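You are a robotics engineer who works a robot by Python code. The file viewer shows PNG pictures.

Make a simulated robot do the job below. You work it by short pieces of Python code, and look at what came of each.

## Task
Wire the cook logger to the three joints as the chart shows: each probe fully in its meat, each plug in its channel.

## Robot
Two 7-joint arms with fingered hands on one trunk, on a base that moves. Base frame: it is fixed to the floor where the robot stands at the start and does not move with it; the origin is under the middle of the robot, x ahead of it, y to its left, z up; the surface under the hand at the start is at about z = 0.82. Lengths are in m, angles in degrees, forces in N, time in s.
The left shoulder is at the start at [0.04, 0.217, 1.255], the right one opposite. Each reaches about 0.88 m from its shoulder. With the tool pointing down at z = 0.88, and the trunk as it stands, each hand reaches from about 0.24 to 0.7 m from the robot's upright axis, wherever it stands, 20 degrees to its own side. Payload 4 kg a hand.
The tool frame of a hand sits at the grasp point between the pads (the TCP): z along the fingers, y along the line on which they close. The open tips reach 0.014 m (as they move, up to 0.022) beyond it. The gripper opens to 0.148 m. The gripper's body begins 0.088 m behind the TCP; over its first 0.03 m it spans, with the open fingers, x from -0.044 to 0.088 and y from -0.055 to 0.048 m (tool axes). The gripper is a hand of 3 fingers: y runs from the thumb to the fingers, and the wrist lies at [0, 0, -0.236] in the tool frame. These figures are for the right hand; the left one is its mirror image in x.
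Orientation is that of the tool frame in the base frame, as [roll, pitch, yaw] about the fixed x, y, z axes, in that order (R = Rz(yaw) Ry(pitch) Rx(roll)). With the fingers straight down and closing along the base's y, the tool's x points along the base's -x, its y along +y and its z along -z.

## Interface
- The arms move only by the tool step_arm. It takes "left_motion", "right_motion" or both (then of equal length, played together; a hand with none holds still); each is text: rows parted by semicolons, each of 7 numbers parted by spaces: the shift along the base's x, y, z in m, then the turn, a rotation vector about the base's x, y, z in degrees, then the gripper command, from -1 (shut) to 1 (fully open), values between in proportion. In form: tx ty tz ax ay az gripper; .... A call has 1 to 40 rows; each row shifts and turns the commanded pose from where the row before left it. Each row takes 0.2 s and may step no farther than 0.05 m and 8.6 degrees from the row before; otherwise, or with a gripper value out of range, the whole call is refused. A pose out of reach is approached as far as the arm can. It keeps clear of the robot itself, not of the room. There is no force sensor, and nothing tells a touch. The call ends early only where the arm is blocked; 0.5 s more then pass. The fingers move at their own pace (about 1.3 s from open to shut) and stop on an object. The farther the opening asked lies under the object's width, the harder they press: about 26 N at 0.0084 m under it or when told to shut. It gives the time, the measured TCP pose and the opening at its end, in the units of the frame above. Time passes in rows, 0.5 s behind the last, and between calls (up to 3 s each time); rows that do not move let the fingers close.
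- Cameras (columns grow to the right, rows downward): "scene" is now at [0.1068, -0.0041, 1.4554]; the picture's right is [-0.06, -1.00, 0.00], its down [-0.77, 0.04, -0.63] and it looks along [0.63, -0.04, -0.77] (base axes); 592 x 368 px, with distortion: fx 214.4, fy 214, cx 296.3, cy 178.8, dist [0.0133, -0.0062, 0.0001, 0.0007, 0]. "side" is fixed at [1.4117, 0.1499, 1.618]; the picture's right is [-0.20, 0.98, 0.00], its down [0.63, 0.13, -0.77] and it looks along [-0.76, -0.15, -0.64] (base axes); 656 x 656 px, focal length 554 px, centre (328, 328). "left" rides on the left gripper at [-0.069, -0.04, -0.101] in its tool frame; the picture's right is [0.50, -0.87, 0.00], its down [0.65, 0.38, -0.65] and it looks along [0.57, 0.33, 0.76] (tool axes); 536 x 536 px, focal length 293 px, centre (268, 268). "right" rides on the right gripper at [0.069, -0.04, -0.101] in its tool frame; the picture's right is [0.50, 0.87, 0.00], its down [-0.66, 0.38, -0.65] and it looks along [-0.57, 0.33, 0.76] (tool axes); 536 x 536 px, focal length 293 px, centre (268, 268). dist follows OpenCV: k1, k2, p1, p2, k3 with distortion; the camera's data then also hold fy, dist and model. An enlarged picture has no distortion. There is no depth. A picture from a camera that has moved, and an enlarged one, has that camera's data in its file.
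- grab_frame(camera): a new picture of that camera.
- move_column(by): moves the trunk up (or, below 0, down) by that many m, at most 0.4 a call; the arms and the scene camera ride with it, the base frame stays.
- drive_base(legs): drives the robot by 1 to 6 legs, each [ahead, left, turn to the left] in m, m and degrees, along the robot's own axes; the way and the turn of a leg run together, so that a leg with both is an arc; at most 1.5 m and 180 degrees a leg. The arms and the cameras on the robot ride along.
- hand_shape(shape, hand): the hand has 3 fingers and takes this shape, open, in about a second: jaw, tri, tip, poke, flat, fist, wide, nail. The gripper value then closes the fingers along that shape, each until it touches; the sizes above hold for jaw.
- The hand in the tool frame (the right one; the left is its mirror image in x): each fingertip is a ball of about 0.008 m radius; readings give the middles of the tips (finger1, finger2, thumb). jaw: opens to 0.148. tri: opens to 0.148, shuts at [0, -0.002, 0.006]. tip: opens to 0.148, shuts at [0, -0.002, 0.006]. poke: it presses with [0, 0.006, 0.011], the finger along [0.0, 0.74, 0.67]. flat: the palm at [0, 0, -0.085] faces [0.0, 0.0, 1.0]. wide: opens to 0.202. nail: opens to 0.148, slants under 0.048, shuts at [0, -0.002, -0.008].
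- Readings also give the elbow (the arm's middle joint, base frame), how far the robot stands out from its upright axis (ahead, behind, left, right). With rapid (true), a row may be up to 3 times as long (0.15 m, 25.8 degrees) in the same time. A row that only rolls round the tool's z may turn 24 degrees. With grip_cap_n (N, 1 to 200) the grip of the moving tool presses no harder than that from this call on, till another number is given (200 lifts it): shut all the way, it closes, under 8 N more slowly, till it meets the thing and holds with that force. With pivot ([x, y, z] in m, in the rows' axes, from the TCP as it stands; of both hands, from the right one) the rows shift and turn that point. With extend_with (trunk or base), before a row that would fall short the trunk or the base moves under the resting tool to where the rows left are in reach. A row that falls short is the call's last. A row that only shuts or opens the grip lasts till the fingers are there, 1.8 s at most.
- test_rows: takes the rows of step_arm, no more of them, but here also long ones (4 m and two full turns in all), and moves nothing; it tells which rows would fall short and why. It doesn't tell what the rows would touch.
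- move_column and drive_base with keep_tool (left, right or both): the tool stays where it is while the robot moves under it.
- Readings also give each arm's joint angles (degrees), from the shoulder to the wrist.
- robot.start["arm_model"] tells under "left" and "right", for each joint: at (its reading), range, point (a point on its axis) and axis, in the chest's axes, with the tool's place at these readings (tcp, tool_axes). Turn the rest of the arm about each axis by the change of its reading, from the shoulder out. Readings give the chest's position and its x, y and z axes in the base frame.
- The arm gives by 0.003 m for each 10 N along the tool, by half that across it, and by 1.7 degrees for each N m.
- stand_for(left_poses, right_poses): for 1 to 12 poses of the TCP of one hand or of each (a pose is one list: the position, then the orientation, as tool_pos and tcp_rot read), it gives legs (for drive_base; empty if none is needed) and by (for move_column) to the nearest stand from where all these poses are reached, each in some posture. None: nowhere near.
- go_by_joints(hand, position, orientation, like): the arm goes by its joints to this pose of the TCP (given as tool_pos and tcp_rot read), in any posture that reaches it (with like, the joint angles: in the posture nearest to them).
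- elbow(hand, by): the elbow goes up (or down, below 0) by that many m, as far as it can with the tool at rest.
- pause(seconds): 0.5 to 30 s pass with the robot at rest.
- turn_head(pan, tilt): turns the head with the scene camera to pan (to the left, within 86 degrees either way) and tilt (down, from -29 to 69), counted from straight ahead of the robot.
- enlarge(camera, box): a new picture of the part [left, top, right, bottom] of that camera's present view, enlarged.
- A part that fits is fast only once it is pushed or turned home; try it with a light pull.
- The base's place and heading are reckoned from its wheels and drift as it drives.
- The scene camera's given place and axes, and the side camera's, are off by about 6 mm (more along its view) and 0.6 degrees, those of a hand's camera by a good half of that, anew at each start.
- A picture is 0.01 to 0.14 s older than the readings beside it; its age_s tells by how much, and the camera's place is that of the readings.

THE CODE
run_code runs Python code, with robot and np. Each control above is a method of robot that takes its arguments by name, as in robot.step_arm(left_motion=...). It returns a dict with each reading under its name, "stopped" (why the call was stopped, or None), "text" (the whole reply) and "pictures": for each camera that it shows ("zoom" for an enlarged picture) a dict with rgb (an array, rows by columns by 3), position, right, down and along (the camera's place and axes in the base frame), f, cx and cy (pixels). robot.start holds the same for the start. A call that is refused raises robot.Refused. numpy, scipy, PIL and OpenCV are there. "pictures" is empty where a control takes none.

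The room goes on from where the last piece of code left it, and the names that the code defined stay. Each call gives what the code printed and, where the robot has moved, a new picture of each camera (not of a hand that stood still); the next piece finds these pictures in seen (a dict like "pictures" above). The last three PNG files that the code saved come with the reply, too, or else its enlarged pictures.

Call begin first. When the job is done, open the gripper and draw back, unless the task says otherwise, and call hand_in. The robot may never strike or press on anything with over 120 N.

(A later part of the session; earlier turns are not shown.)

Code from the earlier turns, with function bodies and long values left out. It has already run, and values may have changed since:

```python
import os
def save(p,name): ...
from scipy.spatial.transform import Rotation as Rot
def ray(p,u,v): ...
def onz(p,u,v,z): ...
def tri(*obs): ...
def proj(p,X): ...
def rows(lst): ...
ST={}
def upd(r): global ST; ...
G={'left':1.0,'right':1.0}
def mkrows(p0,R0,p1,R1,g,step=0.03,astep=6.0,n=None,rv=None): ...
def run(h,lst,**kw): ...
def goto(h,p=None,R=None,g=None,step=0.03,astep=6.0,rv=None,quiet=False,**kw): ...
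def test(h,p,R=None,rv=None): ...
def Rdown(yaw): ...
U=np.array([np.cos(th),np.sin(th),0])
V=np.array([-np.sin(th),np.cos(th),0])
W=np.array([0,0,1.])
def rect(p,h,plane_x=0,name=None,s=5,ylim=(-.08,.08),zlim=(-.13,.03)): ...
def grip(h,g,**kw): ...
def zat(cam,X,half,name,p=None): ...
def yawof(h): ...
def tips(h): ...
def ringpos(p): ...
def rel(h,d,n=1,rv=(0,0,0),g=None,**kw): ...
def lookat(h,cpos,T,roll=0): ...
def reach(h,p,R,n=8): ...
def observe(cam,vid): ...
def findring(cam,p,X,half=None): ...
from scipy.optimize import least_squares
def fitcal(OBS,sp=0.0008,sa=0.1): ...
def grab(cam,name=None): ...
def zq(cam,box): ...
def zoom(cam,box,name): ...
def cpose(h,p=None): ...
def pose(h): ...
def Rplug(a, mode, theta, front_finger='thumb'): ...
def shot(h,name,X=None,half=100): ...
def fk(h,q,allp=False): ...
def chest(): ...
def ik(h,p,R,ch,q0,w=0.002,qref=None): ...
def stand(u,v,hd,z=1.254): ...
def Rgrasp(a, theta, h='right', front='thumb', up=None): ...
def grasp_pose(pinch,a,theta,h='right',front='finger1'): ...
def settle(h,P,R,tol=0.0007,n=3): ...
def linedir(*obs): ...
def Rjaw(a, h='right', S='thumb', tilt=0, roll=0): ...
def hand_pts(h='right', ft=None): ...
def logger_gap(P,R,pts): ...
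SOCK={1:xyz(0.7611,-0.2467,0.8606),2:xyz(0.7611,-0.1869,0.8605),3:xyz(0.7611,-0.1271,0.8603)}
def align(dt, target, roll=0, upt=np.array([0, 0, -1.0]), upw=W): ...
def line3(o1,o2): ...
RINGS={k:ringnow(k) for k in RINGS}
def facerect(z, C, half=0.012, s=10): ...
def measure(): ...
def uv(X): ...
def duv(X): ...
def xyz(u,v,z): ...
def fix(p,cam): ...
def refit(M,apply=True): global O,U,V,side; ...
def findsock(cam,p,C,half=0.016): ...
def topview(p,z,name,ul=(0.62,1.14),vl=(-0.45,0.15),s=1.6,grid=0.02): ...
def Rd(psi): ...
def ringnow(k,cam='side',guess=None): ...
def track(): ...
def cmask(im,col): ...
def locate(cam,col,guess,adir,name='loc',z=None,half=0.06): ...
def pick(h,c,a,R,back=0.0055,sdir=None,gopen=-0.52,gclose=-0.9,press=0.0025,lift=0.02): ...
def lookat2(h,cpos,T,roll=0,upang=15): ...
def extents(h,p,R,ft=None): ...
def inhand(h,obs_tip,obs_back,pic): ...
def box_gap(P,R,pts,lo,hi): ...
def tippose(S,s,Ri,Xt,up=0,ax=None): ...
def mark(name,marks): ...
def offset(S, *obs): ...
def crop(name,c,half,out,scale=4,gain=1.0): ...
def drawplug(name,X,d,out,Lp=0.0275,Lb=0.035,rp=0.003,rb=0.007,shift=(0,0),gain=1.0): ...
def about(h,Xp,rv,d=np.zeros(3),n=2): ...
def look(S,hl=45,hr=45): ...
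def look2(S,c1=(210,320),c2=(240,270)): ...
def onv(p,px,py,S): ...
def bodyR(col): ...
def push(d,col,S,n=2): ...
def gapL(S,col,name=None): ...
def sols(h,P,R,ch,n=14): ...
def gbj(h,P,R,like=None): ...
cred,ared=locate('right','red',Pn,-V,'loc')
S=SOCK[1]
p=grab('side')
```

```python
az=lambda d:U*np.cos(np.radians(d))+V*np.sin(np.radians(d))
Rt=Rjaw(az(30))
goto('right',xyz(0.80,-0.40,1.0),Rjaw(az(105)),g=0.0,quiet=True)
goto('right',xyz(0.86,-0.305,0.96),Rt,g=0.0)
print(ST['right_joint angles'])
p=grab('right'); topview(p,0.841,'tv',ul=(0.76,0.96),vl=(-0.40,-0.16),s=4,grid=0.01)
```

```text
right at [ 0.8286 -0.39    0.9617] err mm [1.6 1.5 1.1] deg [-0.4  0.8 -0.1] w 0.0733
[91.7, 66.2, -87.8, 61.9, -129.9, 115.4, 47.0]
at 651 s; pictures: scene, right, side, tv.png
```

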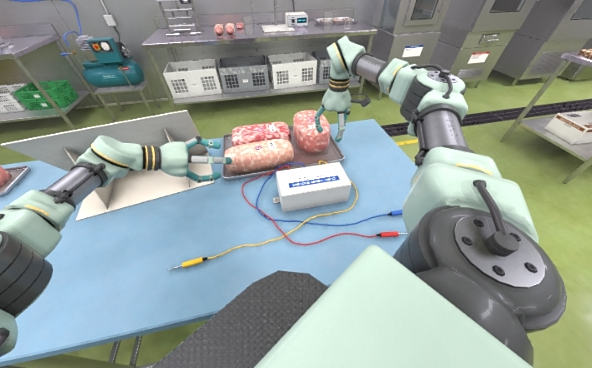

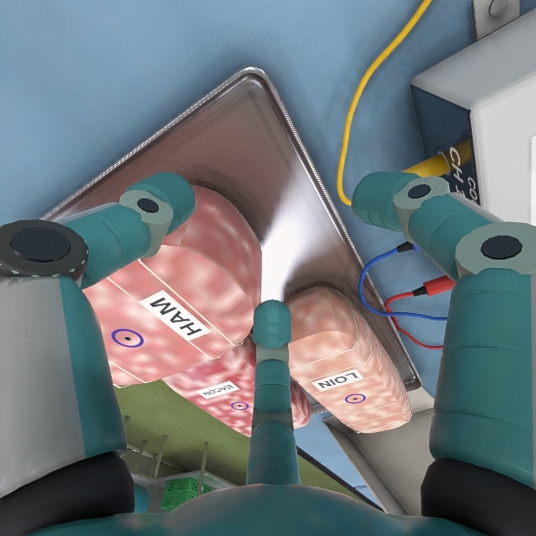

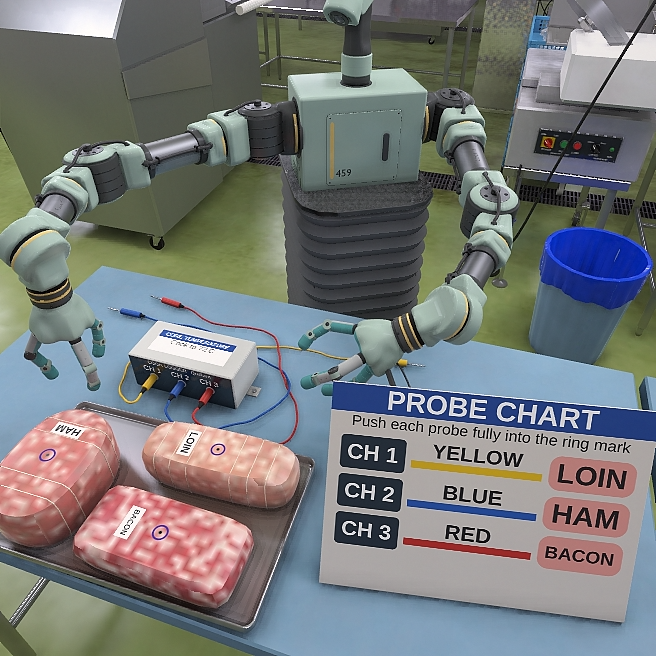

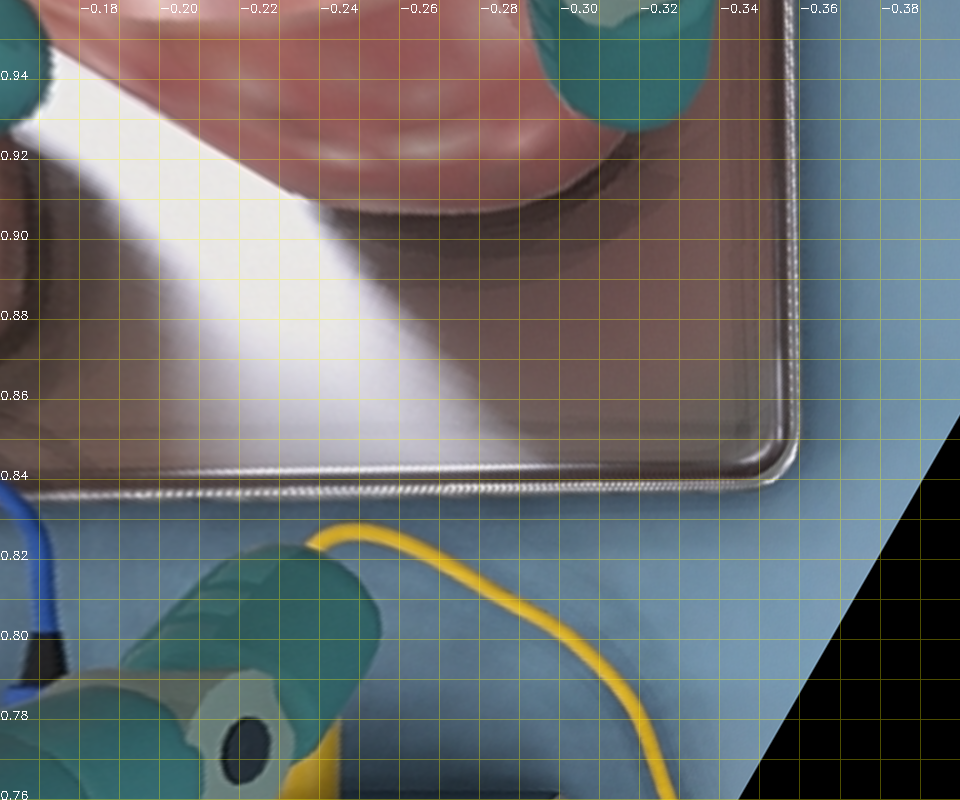

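```python
grip('right',-0.97); print(ST['right_fingertips'])
goto('right',xyz(0.862,-0.312,0.875),Rt,step=0.02,quiet=True)
goto('right',xyz(0.8635,-0.312,0.8395),Rt,step=0.008)
print(np.round([uv(x) for x in tips('right')],4),track())
for i in range(3):
    rel('right',-U*0.006,n=3)
    print(np.round(uv(pose('right')[0]),4),ST['right_fingertips'],track())
```

```text
right w 0.0 [[0.0051, 0.0037, 0.0064], [-0.0066, 0.0031, 0.0048], [-0.0003, -0.0066, 0.0056]]
[[0.0051, 0.0037, 0.0064], [-0.0066, 0.0031, 0.0048], [-0.0003, -0.0066, 0.0056]]
right at [ 0.8293 -0.399   0.8394] err mm [-0.4 -0.2 -0.7] deg [-0.2 -0.   0.1] w 0.0
[[ 0.8578 -0.3115  0.8329]
 [ 0.8672 -0.3062  0.834 ]
 [ 0.8654 -0.3169  0.833 ]] {'loin': [42.8, 4.9], 'ham': [45.6, 7.4], 'bacon': [40.9, 8.4]}
[ 0.8622 -0.3118  0.8407] [[0.0042, 0.0033, 0.0059], [-0.0066, 0.0031, 0.0048], [0.0, -0.0055, 0.0062]] {'loin': [42.7, 4.9], 'ham': [45.5, 7.4], 'bacon': [40.9, 8.4]}
[ 0.8556 -0.31    0.8438] [[0.0031, 0.0032, 0.0059], [-0.0068, 0.0019, 0.0049], [0.0, -0.0055, 0.0062]] {'loin': [42.7, 4.9], 'ham': [45.4, 7.4], 'bacon': [40.8, 8.4]}
[ 0.8549 -0.3105  0.8457] [[0.0027, 0.0012, 0.0049], [-0.008, 0.001, 0.0049], [-0.0002, -0.0071, 0.0057]] {'loin': [42.7, 4.9], 'ham': [45.4, 7.4], 'bacon': [40.8, 8.4]}
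at 660 s; pictures: scene, right, side, 1578_zoom.png, 1579_zoom.png, 1580_zoom.png
```

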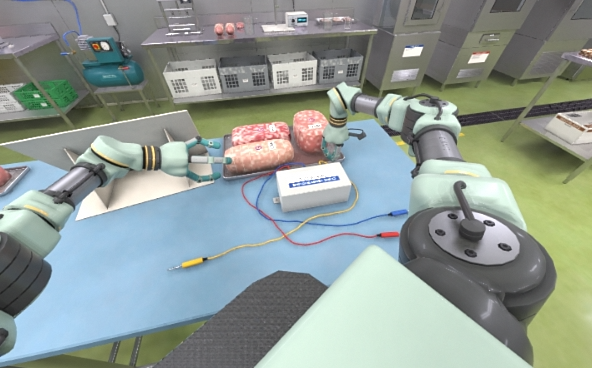

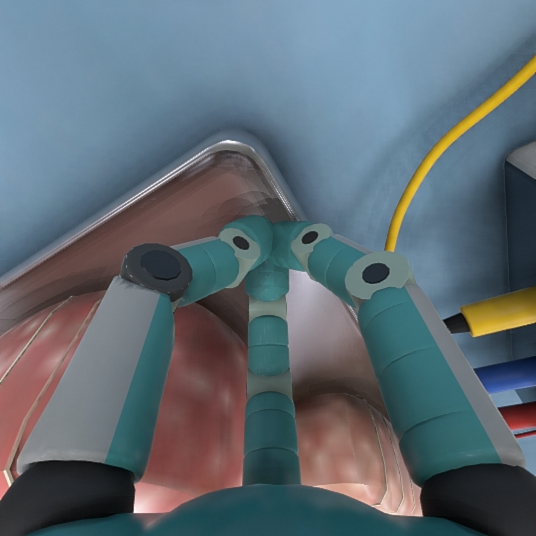

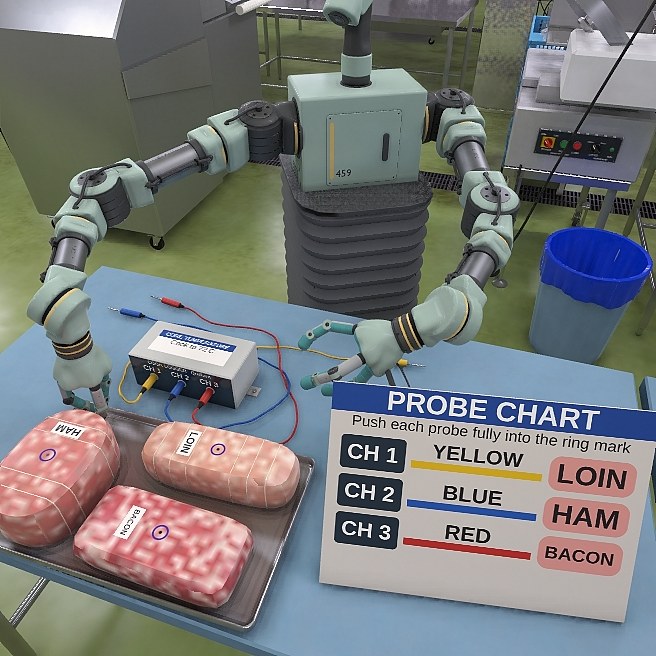

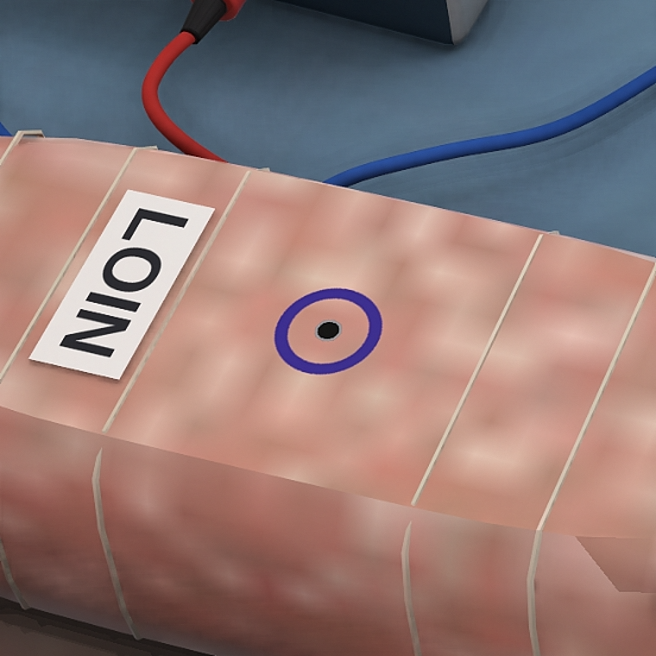

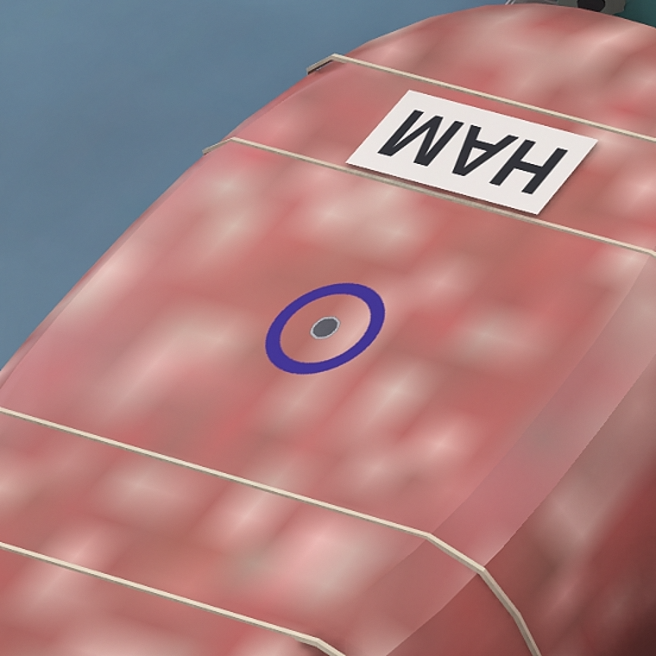

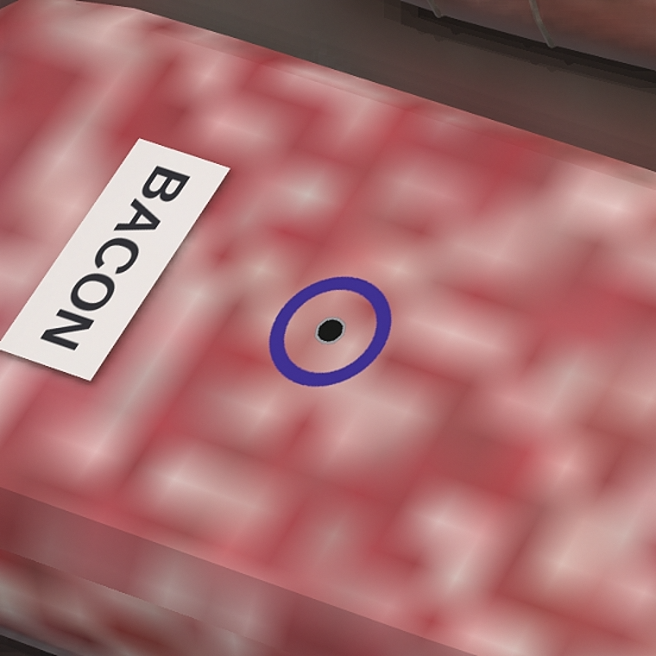

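```python
rel('right',U*0.016,n=3); rel('right',W*0.045,n=3)
goto('right',xyz(0.826,-0.358,0.90),Rt,quiet=True)
grip('right',0.4)
ft=np.array(ST['right_fingertips'])
P=xyz(0.858,-0.305,0.8335)-Rt@ft[1]; print(uv(P))
goto('right',P+W*0.03,Rt,quiet=True); goto('right',P,Rt,step=0.008)
print(np.round([uv(x) for x in tips('right')],4))
def trk():
    o=track()
    return o
for i in range(4):
    rel('right',-U*0.006,n=3)
    print(np.round(uv(pose('right')[0]),4),np.round(uv(tips('right')[1]),4),ST['right_fingertips'][1],trk())
zat('side',xyz(0.82,-0.28,0.85),70,'s1')
```

```text
right w 0.0997 [[0.0509, 0.0303, 0.0061], [-0.0514, 0.0299, 0.006], [0.0003, -0.0586, 0.0065]]
[ 0.8284 -0.3566  0.8395]
right at [ 0.7907 -0.4401  0.8396] err mm [ 0.3 -0.4 -0.6] deg [-0.2  0.1  0. ] w 0.0997
[[ 0.7688 -0.3577  0.833 ]
 [ 0.8584 -0.3054  0.8328]
 [ 0.8579 -0.4078  0.8325]]
[ 0.8224 -0.3572  0.8393] [ 0.852  -0.3056  0.8334] [-0.0514, 0.0299, 0.006] {'loin': [42.7, 4.8], 'ham': [45.5, 7.4], 'bacon': [40.9, 8.4]}
[ 0.8173 -0.3578  0.8403] [ 0.8469 -0.3062  0.8342] [-0.0514, 0.0299, 0.006] {'loin': [42.8, 4.9], 'ham': [45.6, 7.4], 'bacon': [40.9, 8.4]}
[ 0.8135 -0.3581  0.8408] [ 0.8462 -0.3051  0.8352] [-0.0547, 0.0299, 0.0056] {'loin': [42.8, 4.9], 'ham': [45.5, 7.4], 'bacon': [40.9, 8.4]}
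[ 0.8095 -0.3586  0.84  ] [ 0.8442 -0.3058  0.8327] [-0.056, 0.0293, 0.0073] {'loin': [42.7, 4.9], 'ham': [45.4, 7.4], 'bacon': [40.8, 8.4]}
at 671 s; pictures: scene, right, side, s1.png
```

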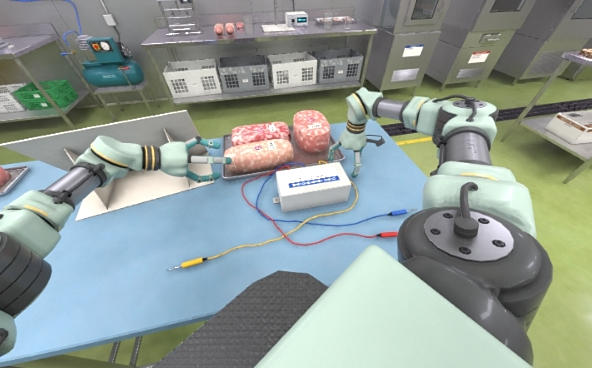

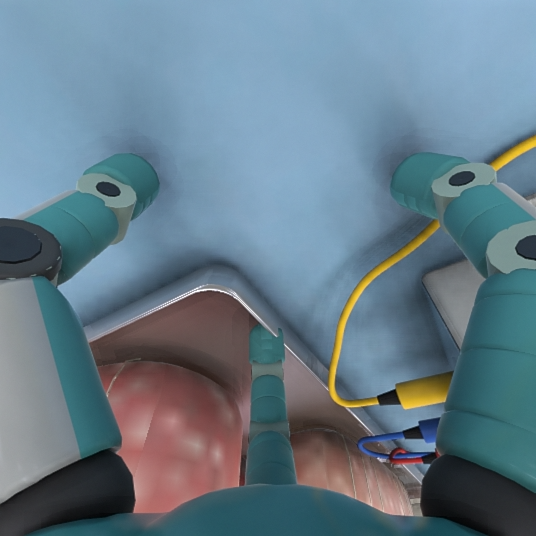

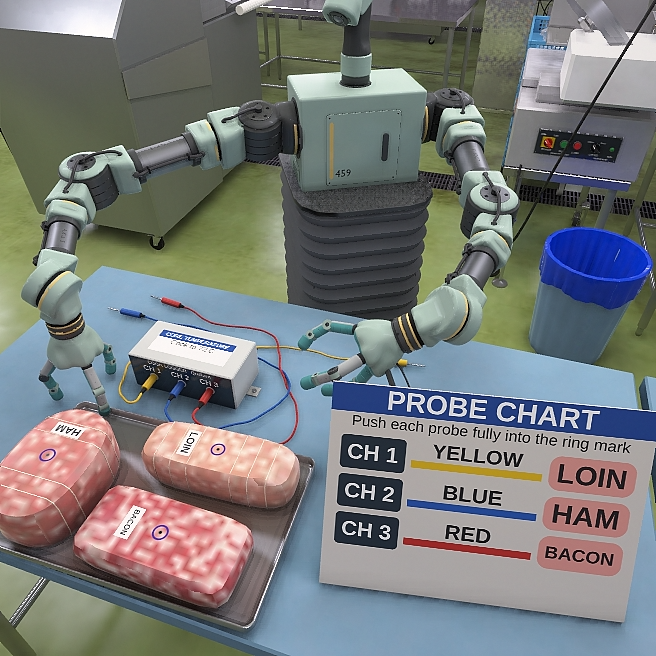

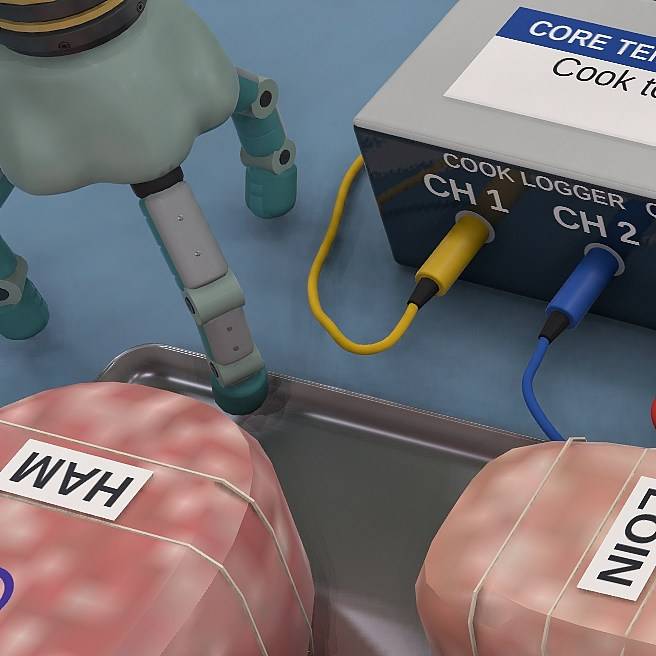

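```python
cmd=0.8284-0.024
for i in range(3):
    rel('right',-U*0.005,n=3); cmd-=0.005
    o=trk()
    print(round(cmd,4),np.round(uv(pose('right')[0]),4),np.round(uv(tips('right')[1]),4),ST['right_fingertips'][1],o)
zat('side',xyz(0.82,-0.28,0.85),70,'s1')
```

```text
0.7994 [ 0.8071 -0.3589  0.8393] [ 0.8437 -0.3057  0.833 ] [-0.0574, 0.0294, 0.0065] {'loin': [42.5, 5.0], 'ham': [44.9, 7.4], 'bacon': [40.6, 8.3]}
0.7944 [ 0.8035 -0.3572  0.8396] [ 0.8364 -0.3044  0.8336] [-0.0539, 0.0309, 0.0063] {'loin': [39.1, 6.1], 'ham': [38.2, 7.0], 'bacon': [36.9, 7.3]}
0.7894 [ 0.7978 -0.3565  0.8395] [ 0.8285 -0.3038  0.8326] [-0.0521, 0.0317, 0.0069] {'loin': [34.7, 6.5], 'ham': [29.7, 5.6], 'bacon': [32.1, 5.1]}
at 675 s; pictures: scene, right, side, s1.png
```

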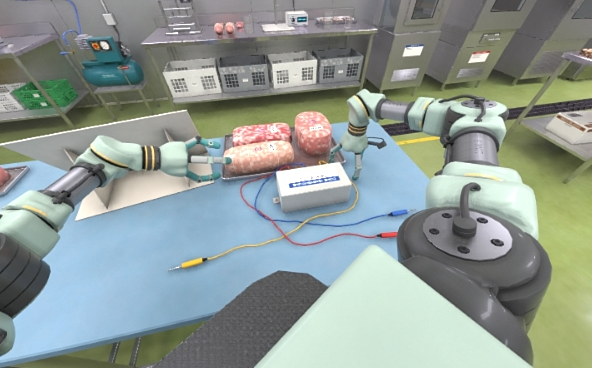

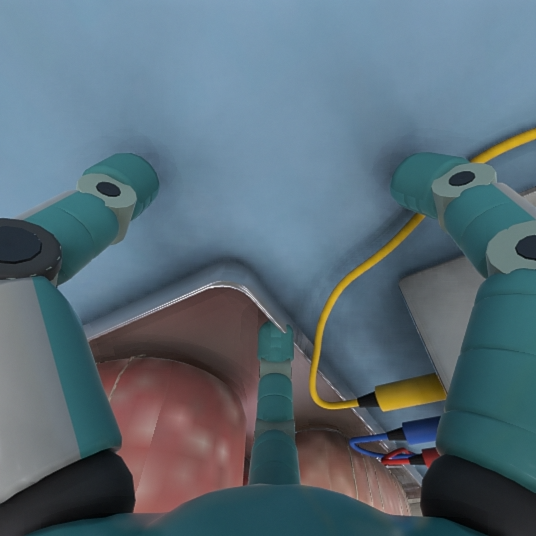

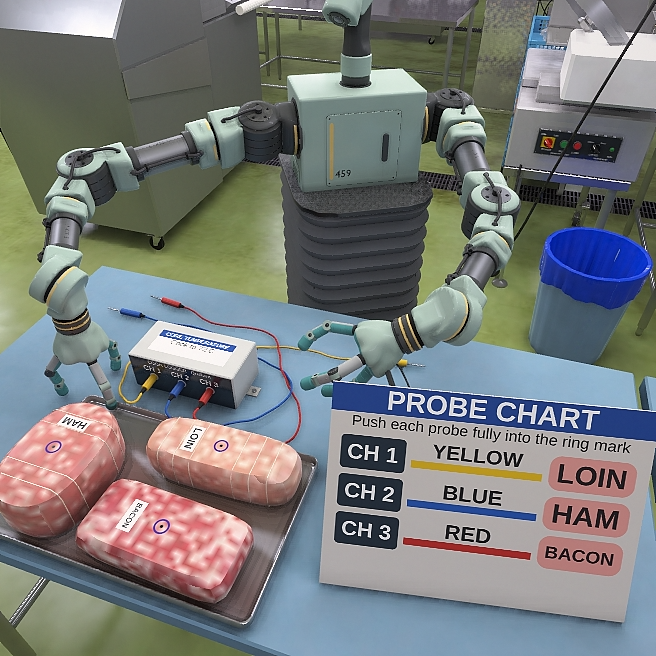

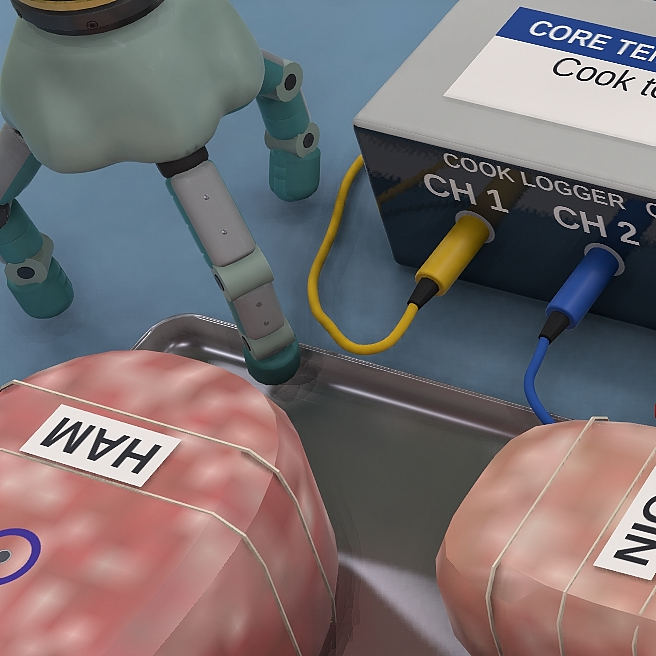

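```python
for i in range(2):
    rel('right',-U*0.006,n=4); cmd-=0.006
    o=trk()
    print(round(cmd,4),np.round(uv(pose('right')[0]),4),np.round(uv(tips('right')[1]),4),ST['right_fingertips'][1],o)
rel('right',U*0.017,n=3)
rel('right',W*0.03,n=3); rel('right',W*0.09,n=3)
print(trk(),{k:np.round(uv(v),4) for k,v in RINGS.items()})
zat('side',xyz(0.82,-0.18,0.85),80,'s1'); zat('left',SOCK[2]+U*0.03,90,'t1')
```

```text
0.7834 [ 0.792  -0.3556  0.8406] [ 0.8247 -0.3044  0.8349] [-0.0532, 0.0293, 0.0059] {'loin': [33.3, 6.4], 'ham': [26.9, 4.9], 'bacon': [30.6, 4.1]}
0.7774 [ 0.7875 -0.3543  0.8405] [ 0.8185 -0.3029  0.836 ] [-0.0519, 0.0302, 0.0048] {'loin': [30.4, 5.9], 'ham': [21.3, 3.3], 'bacon': [27.3, 2.0]}
{'loin': [30.4, 5.9], 'ham': [21.3, 3.3], 'bacon': [27.4, 2.0]} {'loin': array([ 0.8929, -0.0327,  0.8984]), 'ham': array([ 0.9877, -0.2686,  0.9234]), 'bacon': array([ 1.0394, -0.0601,  0.8818])}
at 681 s; pictures: scene, right, side, s1.png, t1.png
```

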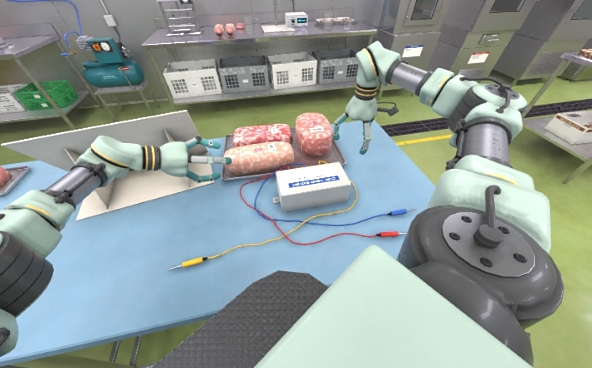

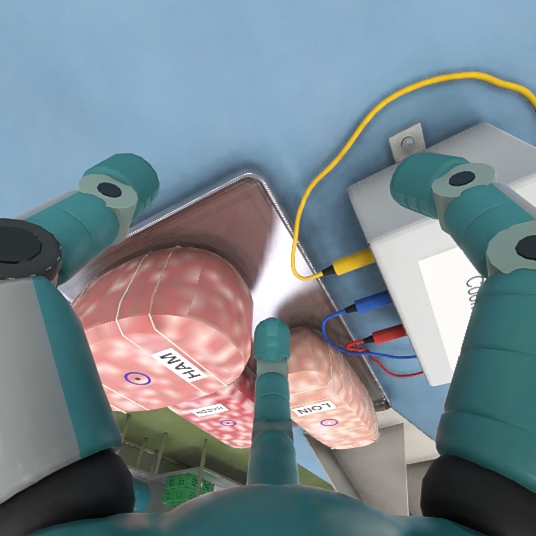

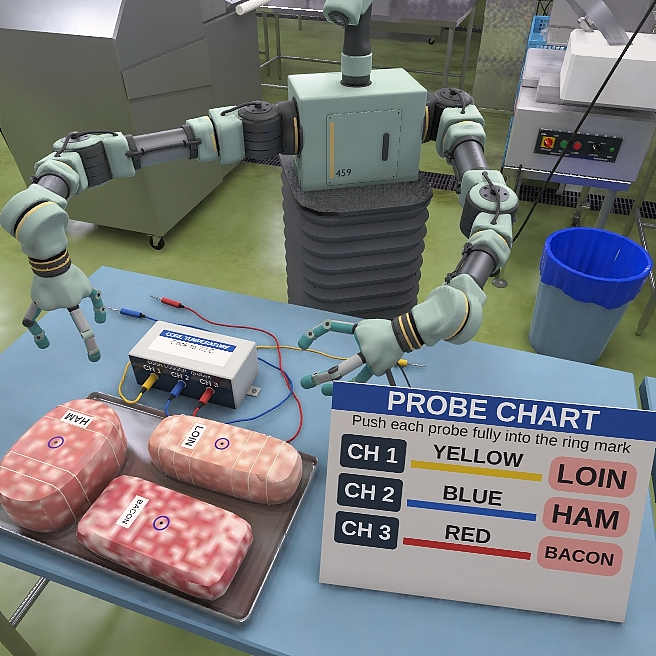

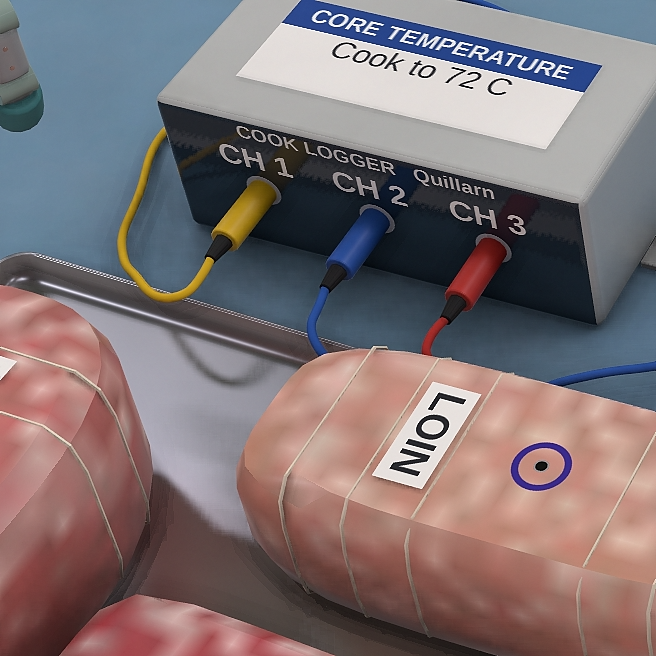

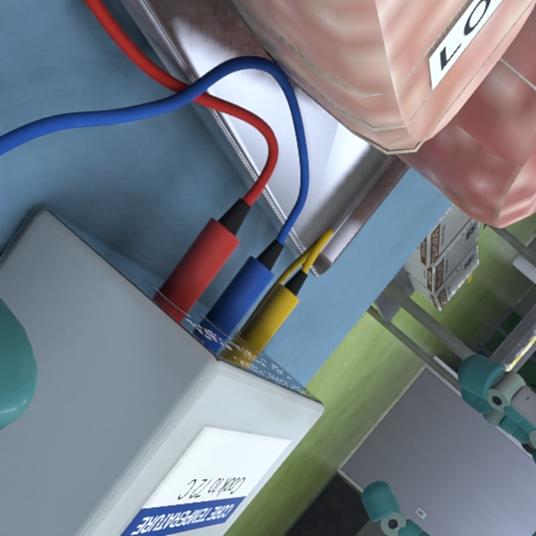

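```python
t,R=pose('left')
goto('left',t-U*0.13+W*0.05,R,quiet=True)
print(reach('left',xyz(0.50,0.22,1.08),R)[1])
goto('left',xyz(0.50,0.22,1.08),R)
def Rh(azm,tilt,h='right'):
    # hand pointing along azimuth azm, nose down by tilt, tool x (right) up
    z=az(azm)*np.cos(np.radians(tilt))-W*np.sin(np.radians(tilt)); x=az(azm)*np.sin(np.radians(tilt))+W*np.cos(np.radians(tilt))
    if h=='left': x=-x
    return np.array([x,np.cross(z,x),z]).T
cR=np.array(ST['chest axes']).T; cp=np.array(ST['chest position']); cp2=cp.copy(); cp2[2]=1.26
XtP=np.array([-0.075,-0.0035,0.008])
for nm,azm in (('bacon',10),('bacon',-10),('loin',-15),('ham',20),('ham',40)):
    R=Rh(azm,6); P=RINGS[nm]-R@XtP
    for q in sols('right',P,R,(cp2,cR),n=8):
        pts=fk('right',q,True)[2]
        print(nm,azm,np.round(q),'elbow',np.round(uv(cp2+cR@pts[3]),2))
```

```text
every row is in reach
left fingertips at the last pose, as now bent (base frame): [[0.516, 0.181, 1.036], [0.487, 0.138, 1.102], [0.568, 0.161, 1.099]]
left at [0.5205 0.1654 1.0842] err mm [-0.2 -1.2  3.6] deg [-0.5 -0.  -0.2] w 0.0809
bacon 10 [  55.   -5.   74.   53. -143.   32.  157.] elbow [ 0.55 -0.05  1.06]
bacon 10 [ 42.  32. -36.  53. 126.  28.  -2.] elbow [ 0.57 -0.24  1.04]
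bacon 10 [ 68.  -5. 106.  53.  47. -44. -26.] elbow [ 0.57 -0.03  1.11]
bacon 10 [ 41.   6.  31.  53.  36. -13.  44.] elbow [ 0.53 -0.12  1.  ]
bacon 10 [ 40.   8.  26.  53.  27. -11.  58.] elbow [ 0.53 -0.13  1.  ]
bacon -10 [51. -5. 52. 43. 32. 13. 12.] elbow [ 0.54 -0.05  1.05]
bacon -10 [48. -1. 38. 43. 59. 18. -6.] elbow [ 0.54 -0.07  1.03]
bacon -10 [  46.   19.  -26.   43.  -44.  -49. -164.] elbow [ 0.57 -0.16  1.04]
bacon -10 [ 53.  26. -59.  43. 128.  60.  -2.] elbow [ 0.59 -0.18  1.07]
bacon -10 [50. -4. 48. 43. 41. 14.  5.] elbow [ 0.54 -0.05  1.04]
bacon -10 [ 74.  -5. 127.  43.  86. -37. -85.] elbow [ 0.58 -0.02  1.14]
loin -15 [ 29.  20. -31.  85. 105.  88. -40.] elbow [ 0.5  -0.2   0.97]
loin -15 [ 25. -13.  17.  85. -63. -42. 152.] elbow [ 0.4  -0.05  0.95]
loin -15 [  42.   31.  -59.   85.   -0. -106. -145.] elbow [ 0.56 -0.23  1.03]
loin -15 [  54.   35.  -80.   85.   17. -116. -127.] elbow [ 0.6  -0.23  1.08]
loin -15 [  33.   24.  -40.   85.  -16.  -95. -160.] elbow [ 0.52 -0.22  0.99]
ham 20 [ 54.  72. -86.  70. -64. -33. -96.] elbow [ 0.55 -0.44  1.18]
ham 20 [ 15.  57. -13.  70.  74.   0.  74.] elbow [ 0.5  -0.42  1.07]
ham 20 [ 25.  25.  40.  70.  76. -49.  44.] elbow [ 0.5  -0.27  0.98]
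ham 20 [  30.   68.  -50.   70.  -75.  -20. -106.] elbow [ 0.53 -0.44  1.13]
ham 20 [  21.   30.   32.   70. -123.   41. -155.] elbow [ 0.5  -0.3   0.98]
ham 40 [  65.   65. -110.   44. -109.  -54.  -31.] elbow [ 0.58 -0.4   1.18]
ham 40 [ 50.  65. -76.  44.  20.  47. 131.] elbow [ 0.56 -0.41  1.15]
ham 40 [  73.   33.  127.   44.   18. -104.    4.] elbow [ 0.63 -0.26  1.16]
ham 40 [ 37.  35.  45.  44.  99. -78.  27.] elbow [ 0.56 -0.31  1.04]
at 685 s; pictures: scene, left, side
```

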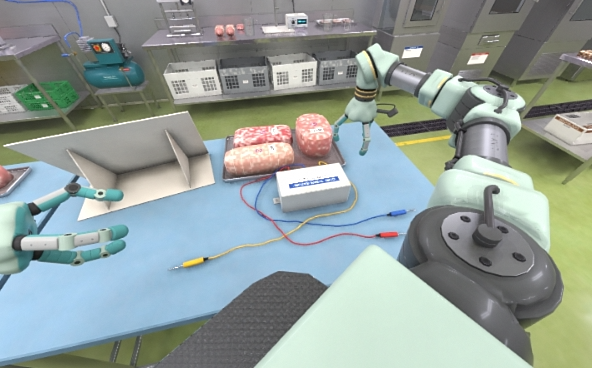

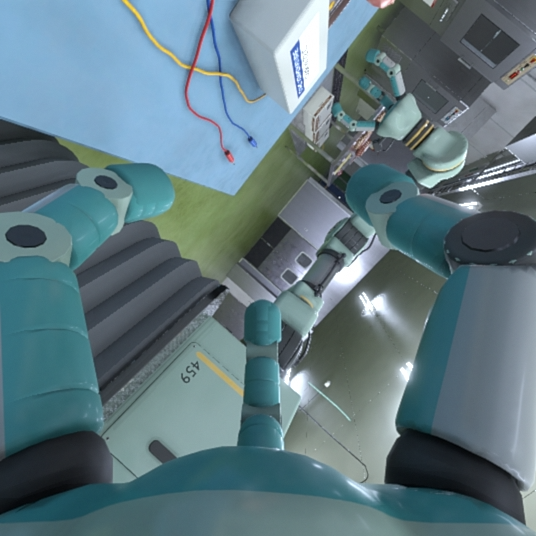

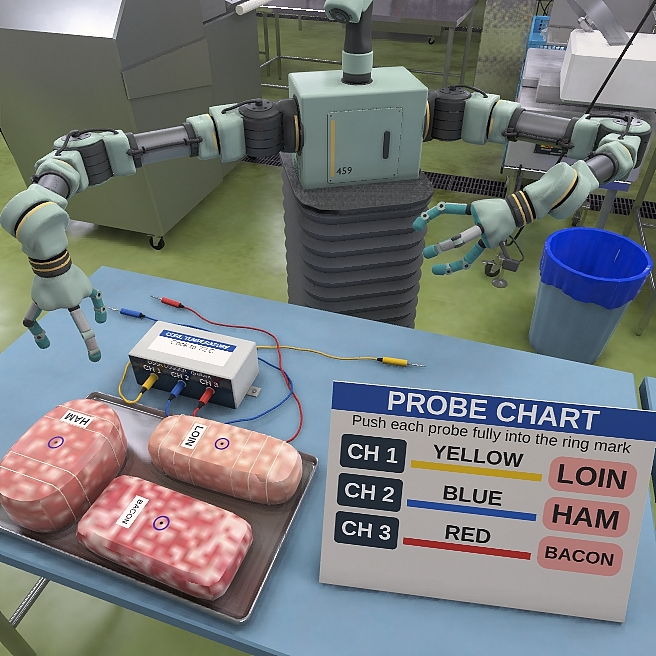

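```python
r=upd(robot.move_column(by=0.085)); print(ST['chest position'])
cred,ared=locate('side','red',cred,ared,'loc'); os.remove('loc.png')
Rp=Rjaw(ared)
goto('right',xyz(0.70,-0.44,1.02),Rjaw(az(140)),g=-0.5,quiet=True)
goto('right',xyz(0.56,-0.42,0.93),Rp,g=-0.5,quiet=True); print(ST['right_joint angles'])
goto('right',cred+W*0.045,Rp); print(ST['right_joint angles'])
cred,ared=locate('right','red',cred,ared,'loc')
def path(h,wps,g=None,n=None,step=0.04,astep=8):
    p0,R0=pose(h); L=[]; g=G[h] if g is None else g
    for P,R in wps:
        L+=mkrows(p0,R0,P,R,g,step,astep,n=n); p0,R0=P,R
    return L
Rb=Rh(10,6); Pb=RINGS['bacon']-Rb@XtP
wps=[(xyz(0.58,-0.30,0.92),Rjaw(az(225))),(xyz(0.62,-0.12,0.97),Rh(20,75)),(xyz(0.80,0.03,1.03),Rh(20,35)),(Pb+W*0.06+V*0.04,Rb),(Pb-W*0.036,Rb)]
print(robot.test_rows(right_motion=rows(path('right',wps,n=6)))['text'])
```

```text
[0.1431, -0.0457, 1.2652]
red centre [ 0.5049 -0.3666  0.8274] dir [-0.1477 -0.989   0.    ] len 55.1 wid 17.2
[64.8, 113.2, -96.7, 123.8, -118.4, 70.2, -148.9]
right at [ 0.4683 -0.4173  0.8717] err mm [ 0.8  0.4 -1.3] deg [0.  0.2 0. ] w 0.0362
[64.9, 106.8, -112.6, 133.9, -137.9, 61.7, -122.3]
red centre [ 0.5036 -0.3639  0.8274] dir [-0.1475 -0.9891  0.    ] len 52.8 wid 13.6
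right hand would fall short: row 16, 17, 18, 19, 20, 21, 22, 23, 24, 25, 26, 27, 28, 29, 30 (row 16: joint 3, 5 at its end (1 is at the shoulder); short by 0.009 m and 2.0 degrees; another posture of the arm reaches the last pose; with extend_with the robot looks for a place from which the rows are in reach)
right fingertips at the last pose, as now bent (base frame): [[1.037, -0.18, 0.945], [1.032, -0.18, 0.899], [1.032, -0.141, 0.922]]
at 698 s; pictures: scene, right, left, side, loc.png
```

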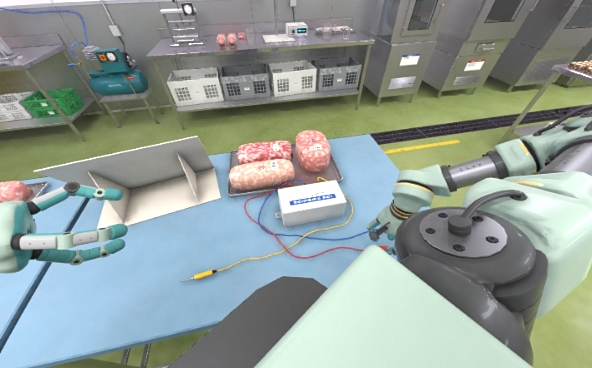

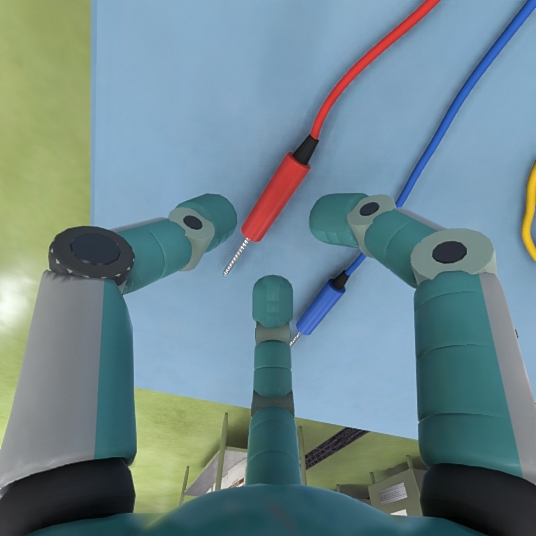

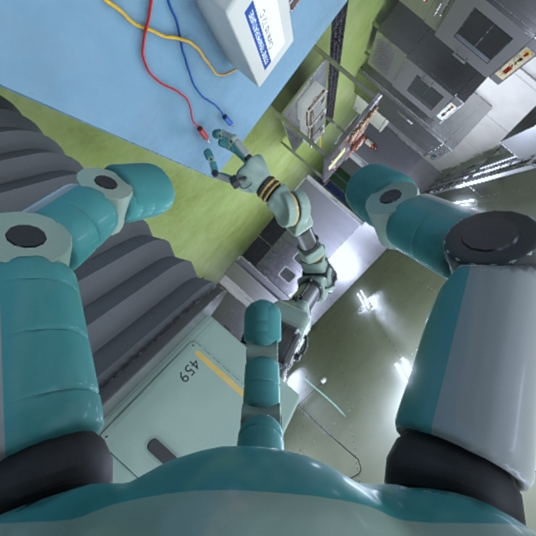

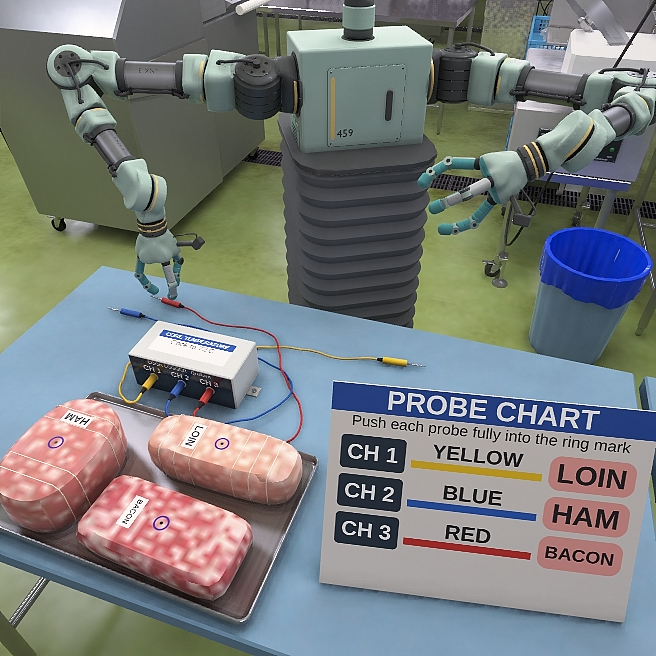

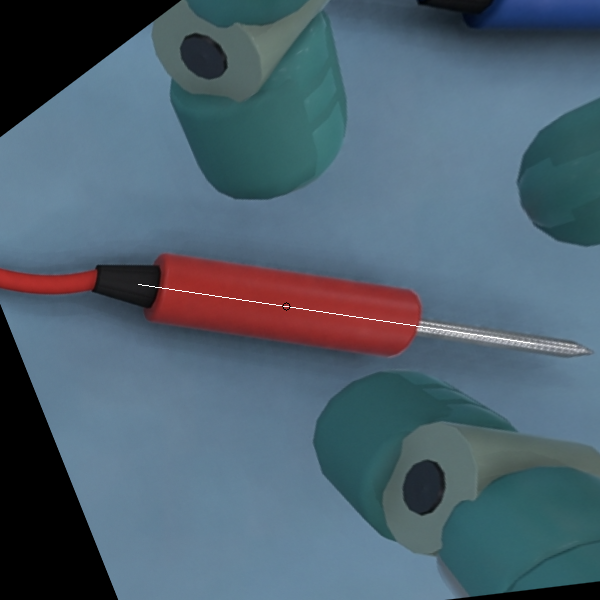

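```python
cR=np.array(ST['chest axes']).T; cp=np.array(ST['chest position'])
def manif(h,P,R,ch,q0,j3s):
    cp,cR=ch; out=[]; q=np.array(q0,float)
    for j3 in j3s:
        def res(q):
            a_,b_=fk(h,q); return np.r_[(a_-cR.T@(P-cp))*1000,Rot.from_matrix(b_@(cR.T@R).T).as_rotvec(degrees=True)*3,q[2]-j3]
        s=least_squares(res,q); q=s.x; pts=fk(h,q,True)[2]
        out.append((q.copy(),np.linalg.norm(s.fun),uv(cp+cR@pts[3])))
    return out
for nm,azm in (('bacon',10),('bacon',25),('loin',-15),('loin',10),('ham',30)):
  for tl,dz in ((6,0),(20,-0.036)):
    R=Rh(azm,tl); P=RINGS[nm]+W*(0.075+dz)-R@np.array([0,-0.0035,0.008])
    print(nm,azm,tl)
    for q,e,el in manif('right',P,R,(cp,cR),[45,35,-40,55,-60,-30,-150],(-40,-70,-100)):
        print('    ',np.round(q),round(e,2),np.round(el,2))
```

```text
bacon 10 6
     [  42.   33.  -40.   55.  -38.  -31. -164.] 0.0 [ 0.57 -0.25  1.05]
     [  52.   39.  -70.   55.  -29.  -42. -142.] 0.0 [ 0.6  -0.26  1.09]
     [  64.   40. -100.   55.  -18.  -50. -124.] 0.0 [ 0.62 -0.25  1.13]
bacon 10 20
     [  44.   33.  -40.   54.   -2.  -33. -196.] 0.0 [ 0.58 -0.24  1.06]
     [  55.   39.  -70.   54.   -2.  -36. -169.] 0.0 [ 0.6  -0.26  1.1 ]
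     [  67.   40. -100.   54.   -0.  -38. -145.] 0.0 [ 0.62 -0.25  1.14]
bacon 25 6
     [  42.   38.  -40.   49.  -94.   -8. -118.] 0.0 [ 0.58 -0.27  1.06]
     [  52.   43.  -70.   49.  -71.  -22. -112.] 0.0 [ 0.6  -0.28  1.1 ]
     [  64.   44. -100.   49.  -55.  -34. -100.] 0.0 [ 0.62 -0.28  1.13]
bacon 25 20
     [  45.   37.  -40.   48.   39.  -12. -249.] 0.0 [ 0.58 -0.27  1.07]
     [  55.   43.  -70.   48.  -14.   -9. -174.] 0.0 [ 0.6  -0.28  1.11]
     [  66.   43. -100.   48.  -40.  -16. -123.] 0.0 [ 0.62 -0.27  1.15]
loin -15 6
     [  32.   24.  -40.   86.  -16.  -96. -160.] 0.0 [ 0.52 -0.22  0.99]
     [  47.   33.  -70.   86.    9. -113. -135.] 0.0 [ 0.58 -0.24  1.05]
     [  65.   35. -100.   86.   32. -122. -111.] 0.0 [ 0.62 -0.22  1.12]
loin -15 20
     [  34.   25.  -40.   87.    2. -100. -162.] 0.0 [ 0.53 -0.22  1.  ]
     [  50.   35.  -70.   87.   24. -110. -137.] 0.0 [ 0.59 -0.24  1.07]
     [  67.   36. -100.   87.   41. -112. -118.] 0.0 [ 0.62 -0.23  1.14]
loin 10 6
     [  25.   40.  -40.   97.  -18.  -64. -169.] 0.0 [ 0.52 -0.32  1.01]
     [  42.   49.  -70.   97.  -10.  -78. -146.] 0.0 [ 0.57 -0.33  1.08]
     [  62.   50. -100.   97.   -0.  -88. -127.] 0.0 [ 0.61 -0.31  1.14]
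loin 10 20
     [  28.   40.  -40.   97.    3.  -69. -180.] 0.0 [ 0.53 -0.32  1.02]
     [  45.   49.  -70.   97.    8.  -75. -156.] 0.0 [ 0.58 -0.33  1.09]
     [  65.   50. -100.   97.   13.  -79. -137.] 0.0 [ 0.61 -0.32  1.15]
ham 30 6
     [  26.   66.  -40.   61. -143.  -22.  -43.] 0.0 [ 0.52 -0.44  1.13]
     [  42.   70.  -70.   61. -112.  -30.  -58.] 0.0 [ 0.54 -0.44  1.16]
     [  61.   71. -100.   61.  -93.  -39.  -61.] 0.0 [ 0.56 -0.43  1.19]
ham 30 20
     [  29.   66.  -40.   61.  -35.   15. -171.] 0.0 [ 0.53 -0.44  1.13]
     [  46.   70.  -70.   61.   22.   14. -215.] 0.0 [ 0.55 -0.44  1.17]
     [  64.   71. -100.   61.   54.   21. -240.] 0.0 [ 0.56 -0.43  1.2 ]
at 698 s; pictures: none, as the robot has not moved
```

```python
def jpath(h,q0,q1,n=9,ch=None):
    cp,cR=ch or (np.array(ST['chest position']),np.array(ST['chest axes']).T)
    for s in np.linspace(0,1,n):
        t,R,pts,_=fk(h,np.array(q0)+(np.array(q1)-q0)*s,True); R=cR@R
        print(np.round(uv(cp+cR@t),2),'z',np.round(duv(R[:,2]),2),'needle',np.round(duv(-R[:,0]*(1 if h=='right' else -1)),2),'elbow',np.round(uv(cp+cR@pts[3]),2))
qn=np.array(ST['right_joint angles'])
PA,RA=xyz(0.60,-0.22,0.97),Rjaw(az(250))
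qa=manif('right',PA,RA,(cp,cR),qn,(-112,))[0][0]; print(np.round(qa))
PB,RB=xyz(0.86,0.0,1.06),Rh(20,8)
qb=manif('right',PB,RB,(cp,cR),[64,40,-100,80,-18,-50,-124],(-105,))[0][0]; print(np.round(qb))
jpath('right',qa,qb)
```

```text
[  98.   84. -112.  132. -128.   95. -110.]
[  76.   55. -105.  112.    6.  -82. -137.]
[ 0.6  -0.22  0.97] z [ 0. -0. -1.] needle [-0.34 -0.94 -0.  ] elbow [ 0.52 -0.48  1.26]
[ 0.59 -0.14  0.97] z [-0.09  0.29 -0.95] needle [-0.19 -0.94 -0.27] elbow [ 0.54 -0.47  1.26]
[ 0.59 -0.05  0.99] z [-0.15  0.57 -0.81] needle [-0.15 -0.82 -0.55] elbow [ 0.55 -0.45  1.26]
[0.6  0.02 1.03] z [-0.12  0.8  -0.59] needle [-0.18 -0.6  -0.78] elbow [ 0.57 -0.43  1.25]
[0.64 0.06 1.07] z [ 0.03  0.93 -0.36] needle [-0.24 -0.35 -0.91] elbow [ 0.58 -0.41  1.25]
[0.7  0.09 1.1 ] z [ 0.26  0.95 -0.18] needle [-0.25 -0.11 -0.96] elbow [ 0.59 -0.39  1.24]
[0.77 0.08 1.11] z [ 0.54  0.84 -0.09] needle [-0.22  0.03 -0.98] elbow [ 0.6  -0.38  1.23]
[0.83 0.05 1.09] z [ 0.78  0.62 -0.09] needle [-0.16  0.06 -0.99] elbow [ 0.61 -0.36  1.22]
[ 0.86 -0.    1.06] z [ 0.93  0.34 -0.14] needle [-0.13 -0.05 -0.99] elbow [ 0.62 -0.34  1.2 ]
at 698 s; pictures: none, as the robot has not moved
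```

```python
Rp=Rjaw(ared)
pick('right',cred,ared,Rp,back=0.009,gopen=-0.5,press=0.002)
shot('right','g1',half=100)
```

```text
right w 0.0362 [[0.0223, 0.0133, 0.0058], [-0.0227, 0.0122, 0.0062], [0.0012, -0.0261, 0.0066]]
settled err [-0.3  2.6 -0.3] [-0.1 -0.2 -0. ]
before last step [-0.2  0.7  3.3]
down [ 0.5  0.1 -0.5] [0.8292 0.8285 0.8281]
right w 0.0193 [[0.0066, 0.0063, 0.0014], [-0.0074, 0.0073, 0.0015], [0.0001, -0.0156, 0.0052]]
lifted 0.0189 [[0.0054, 0.0079, 0.0015], [-0.0065, 0.0079, 0.0027], [-0.0004, -0.0152, 0.0046]]
at 704 s; pictures: scene, right, side, g1.png
```

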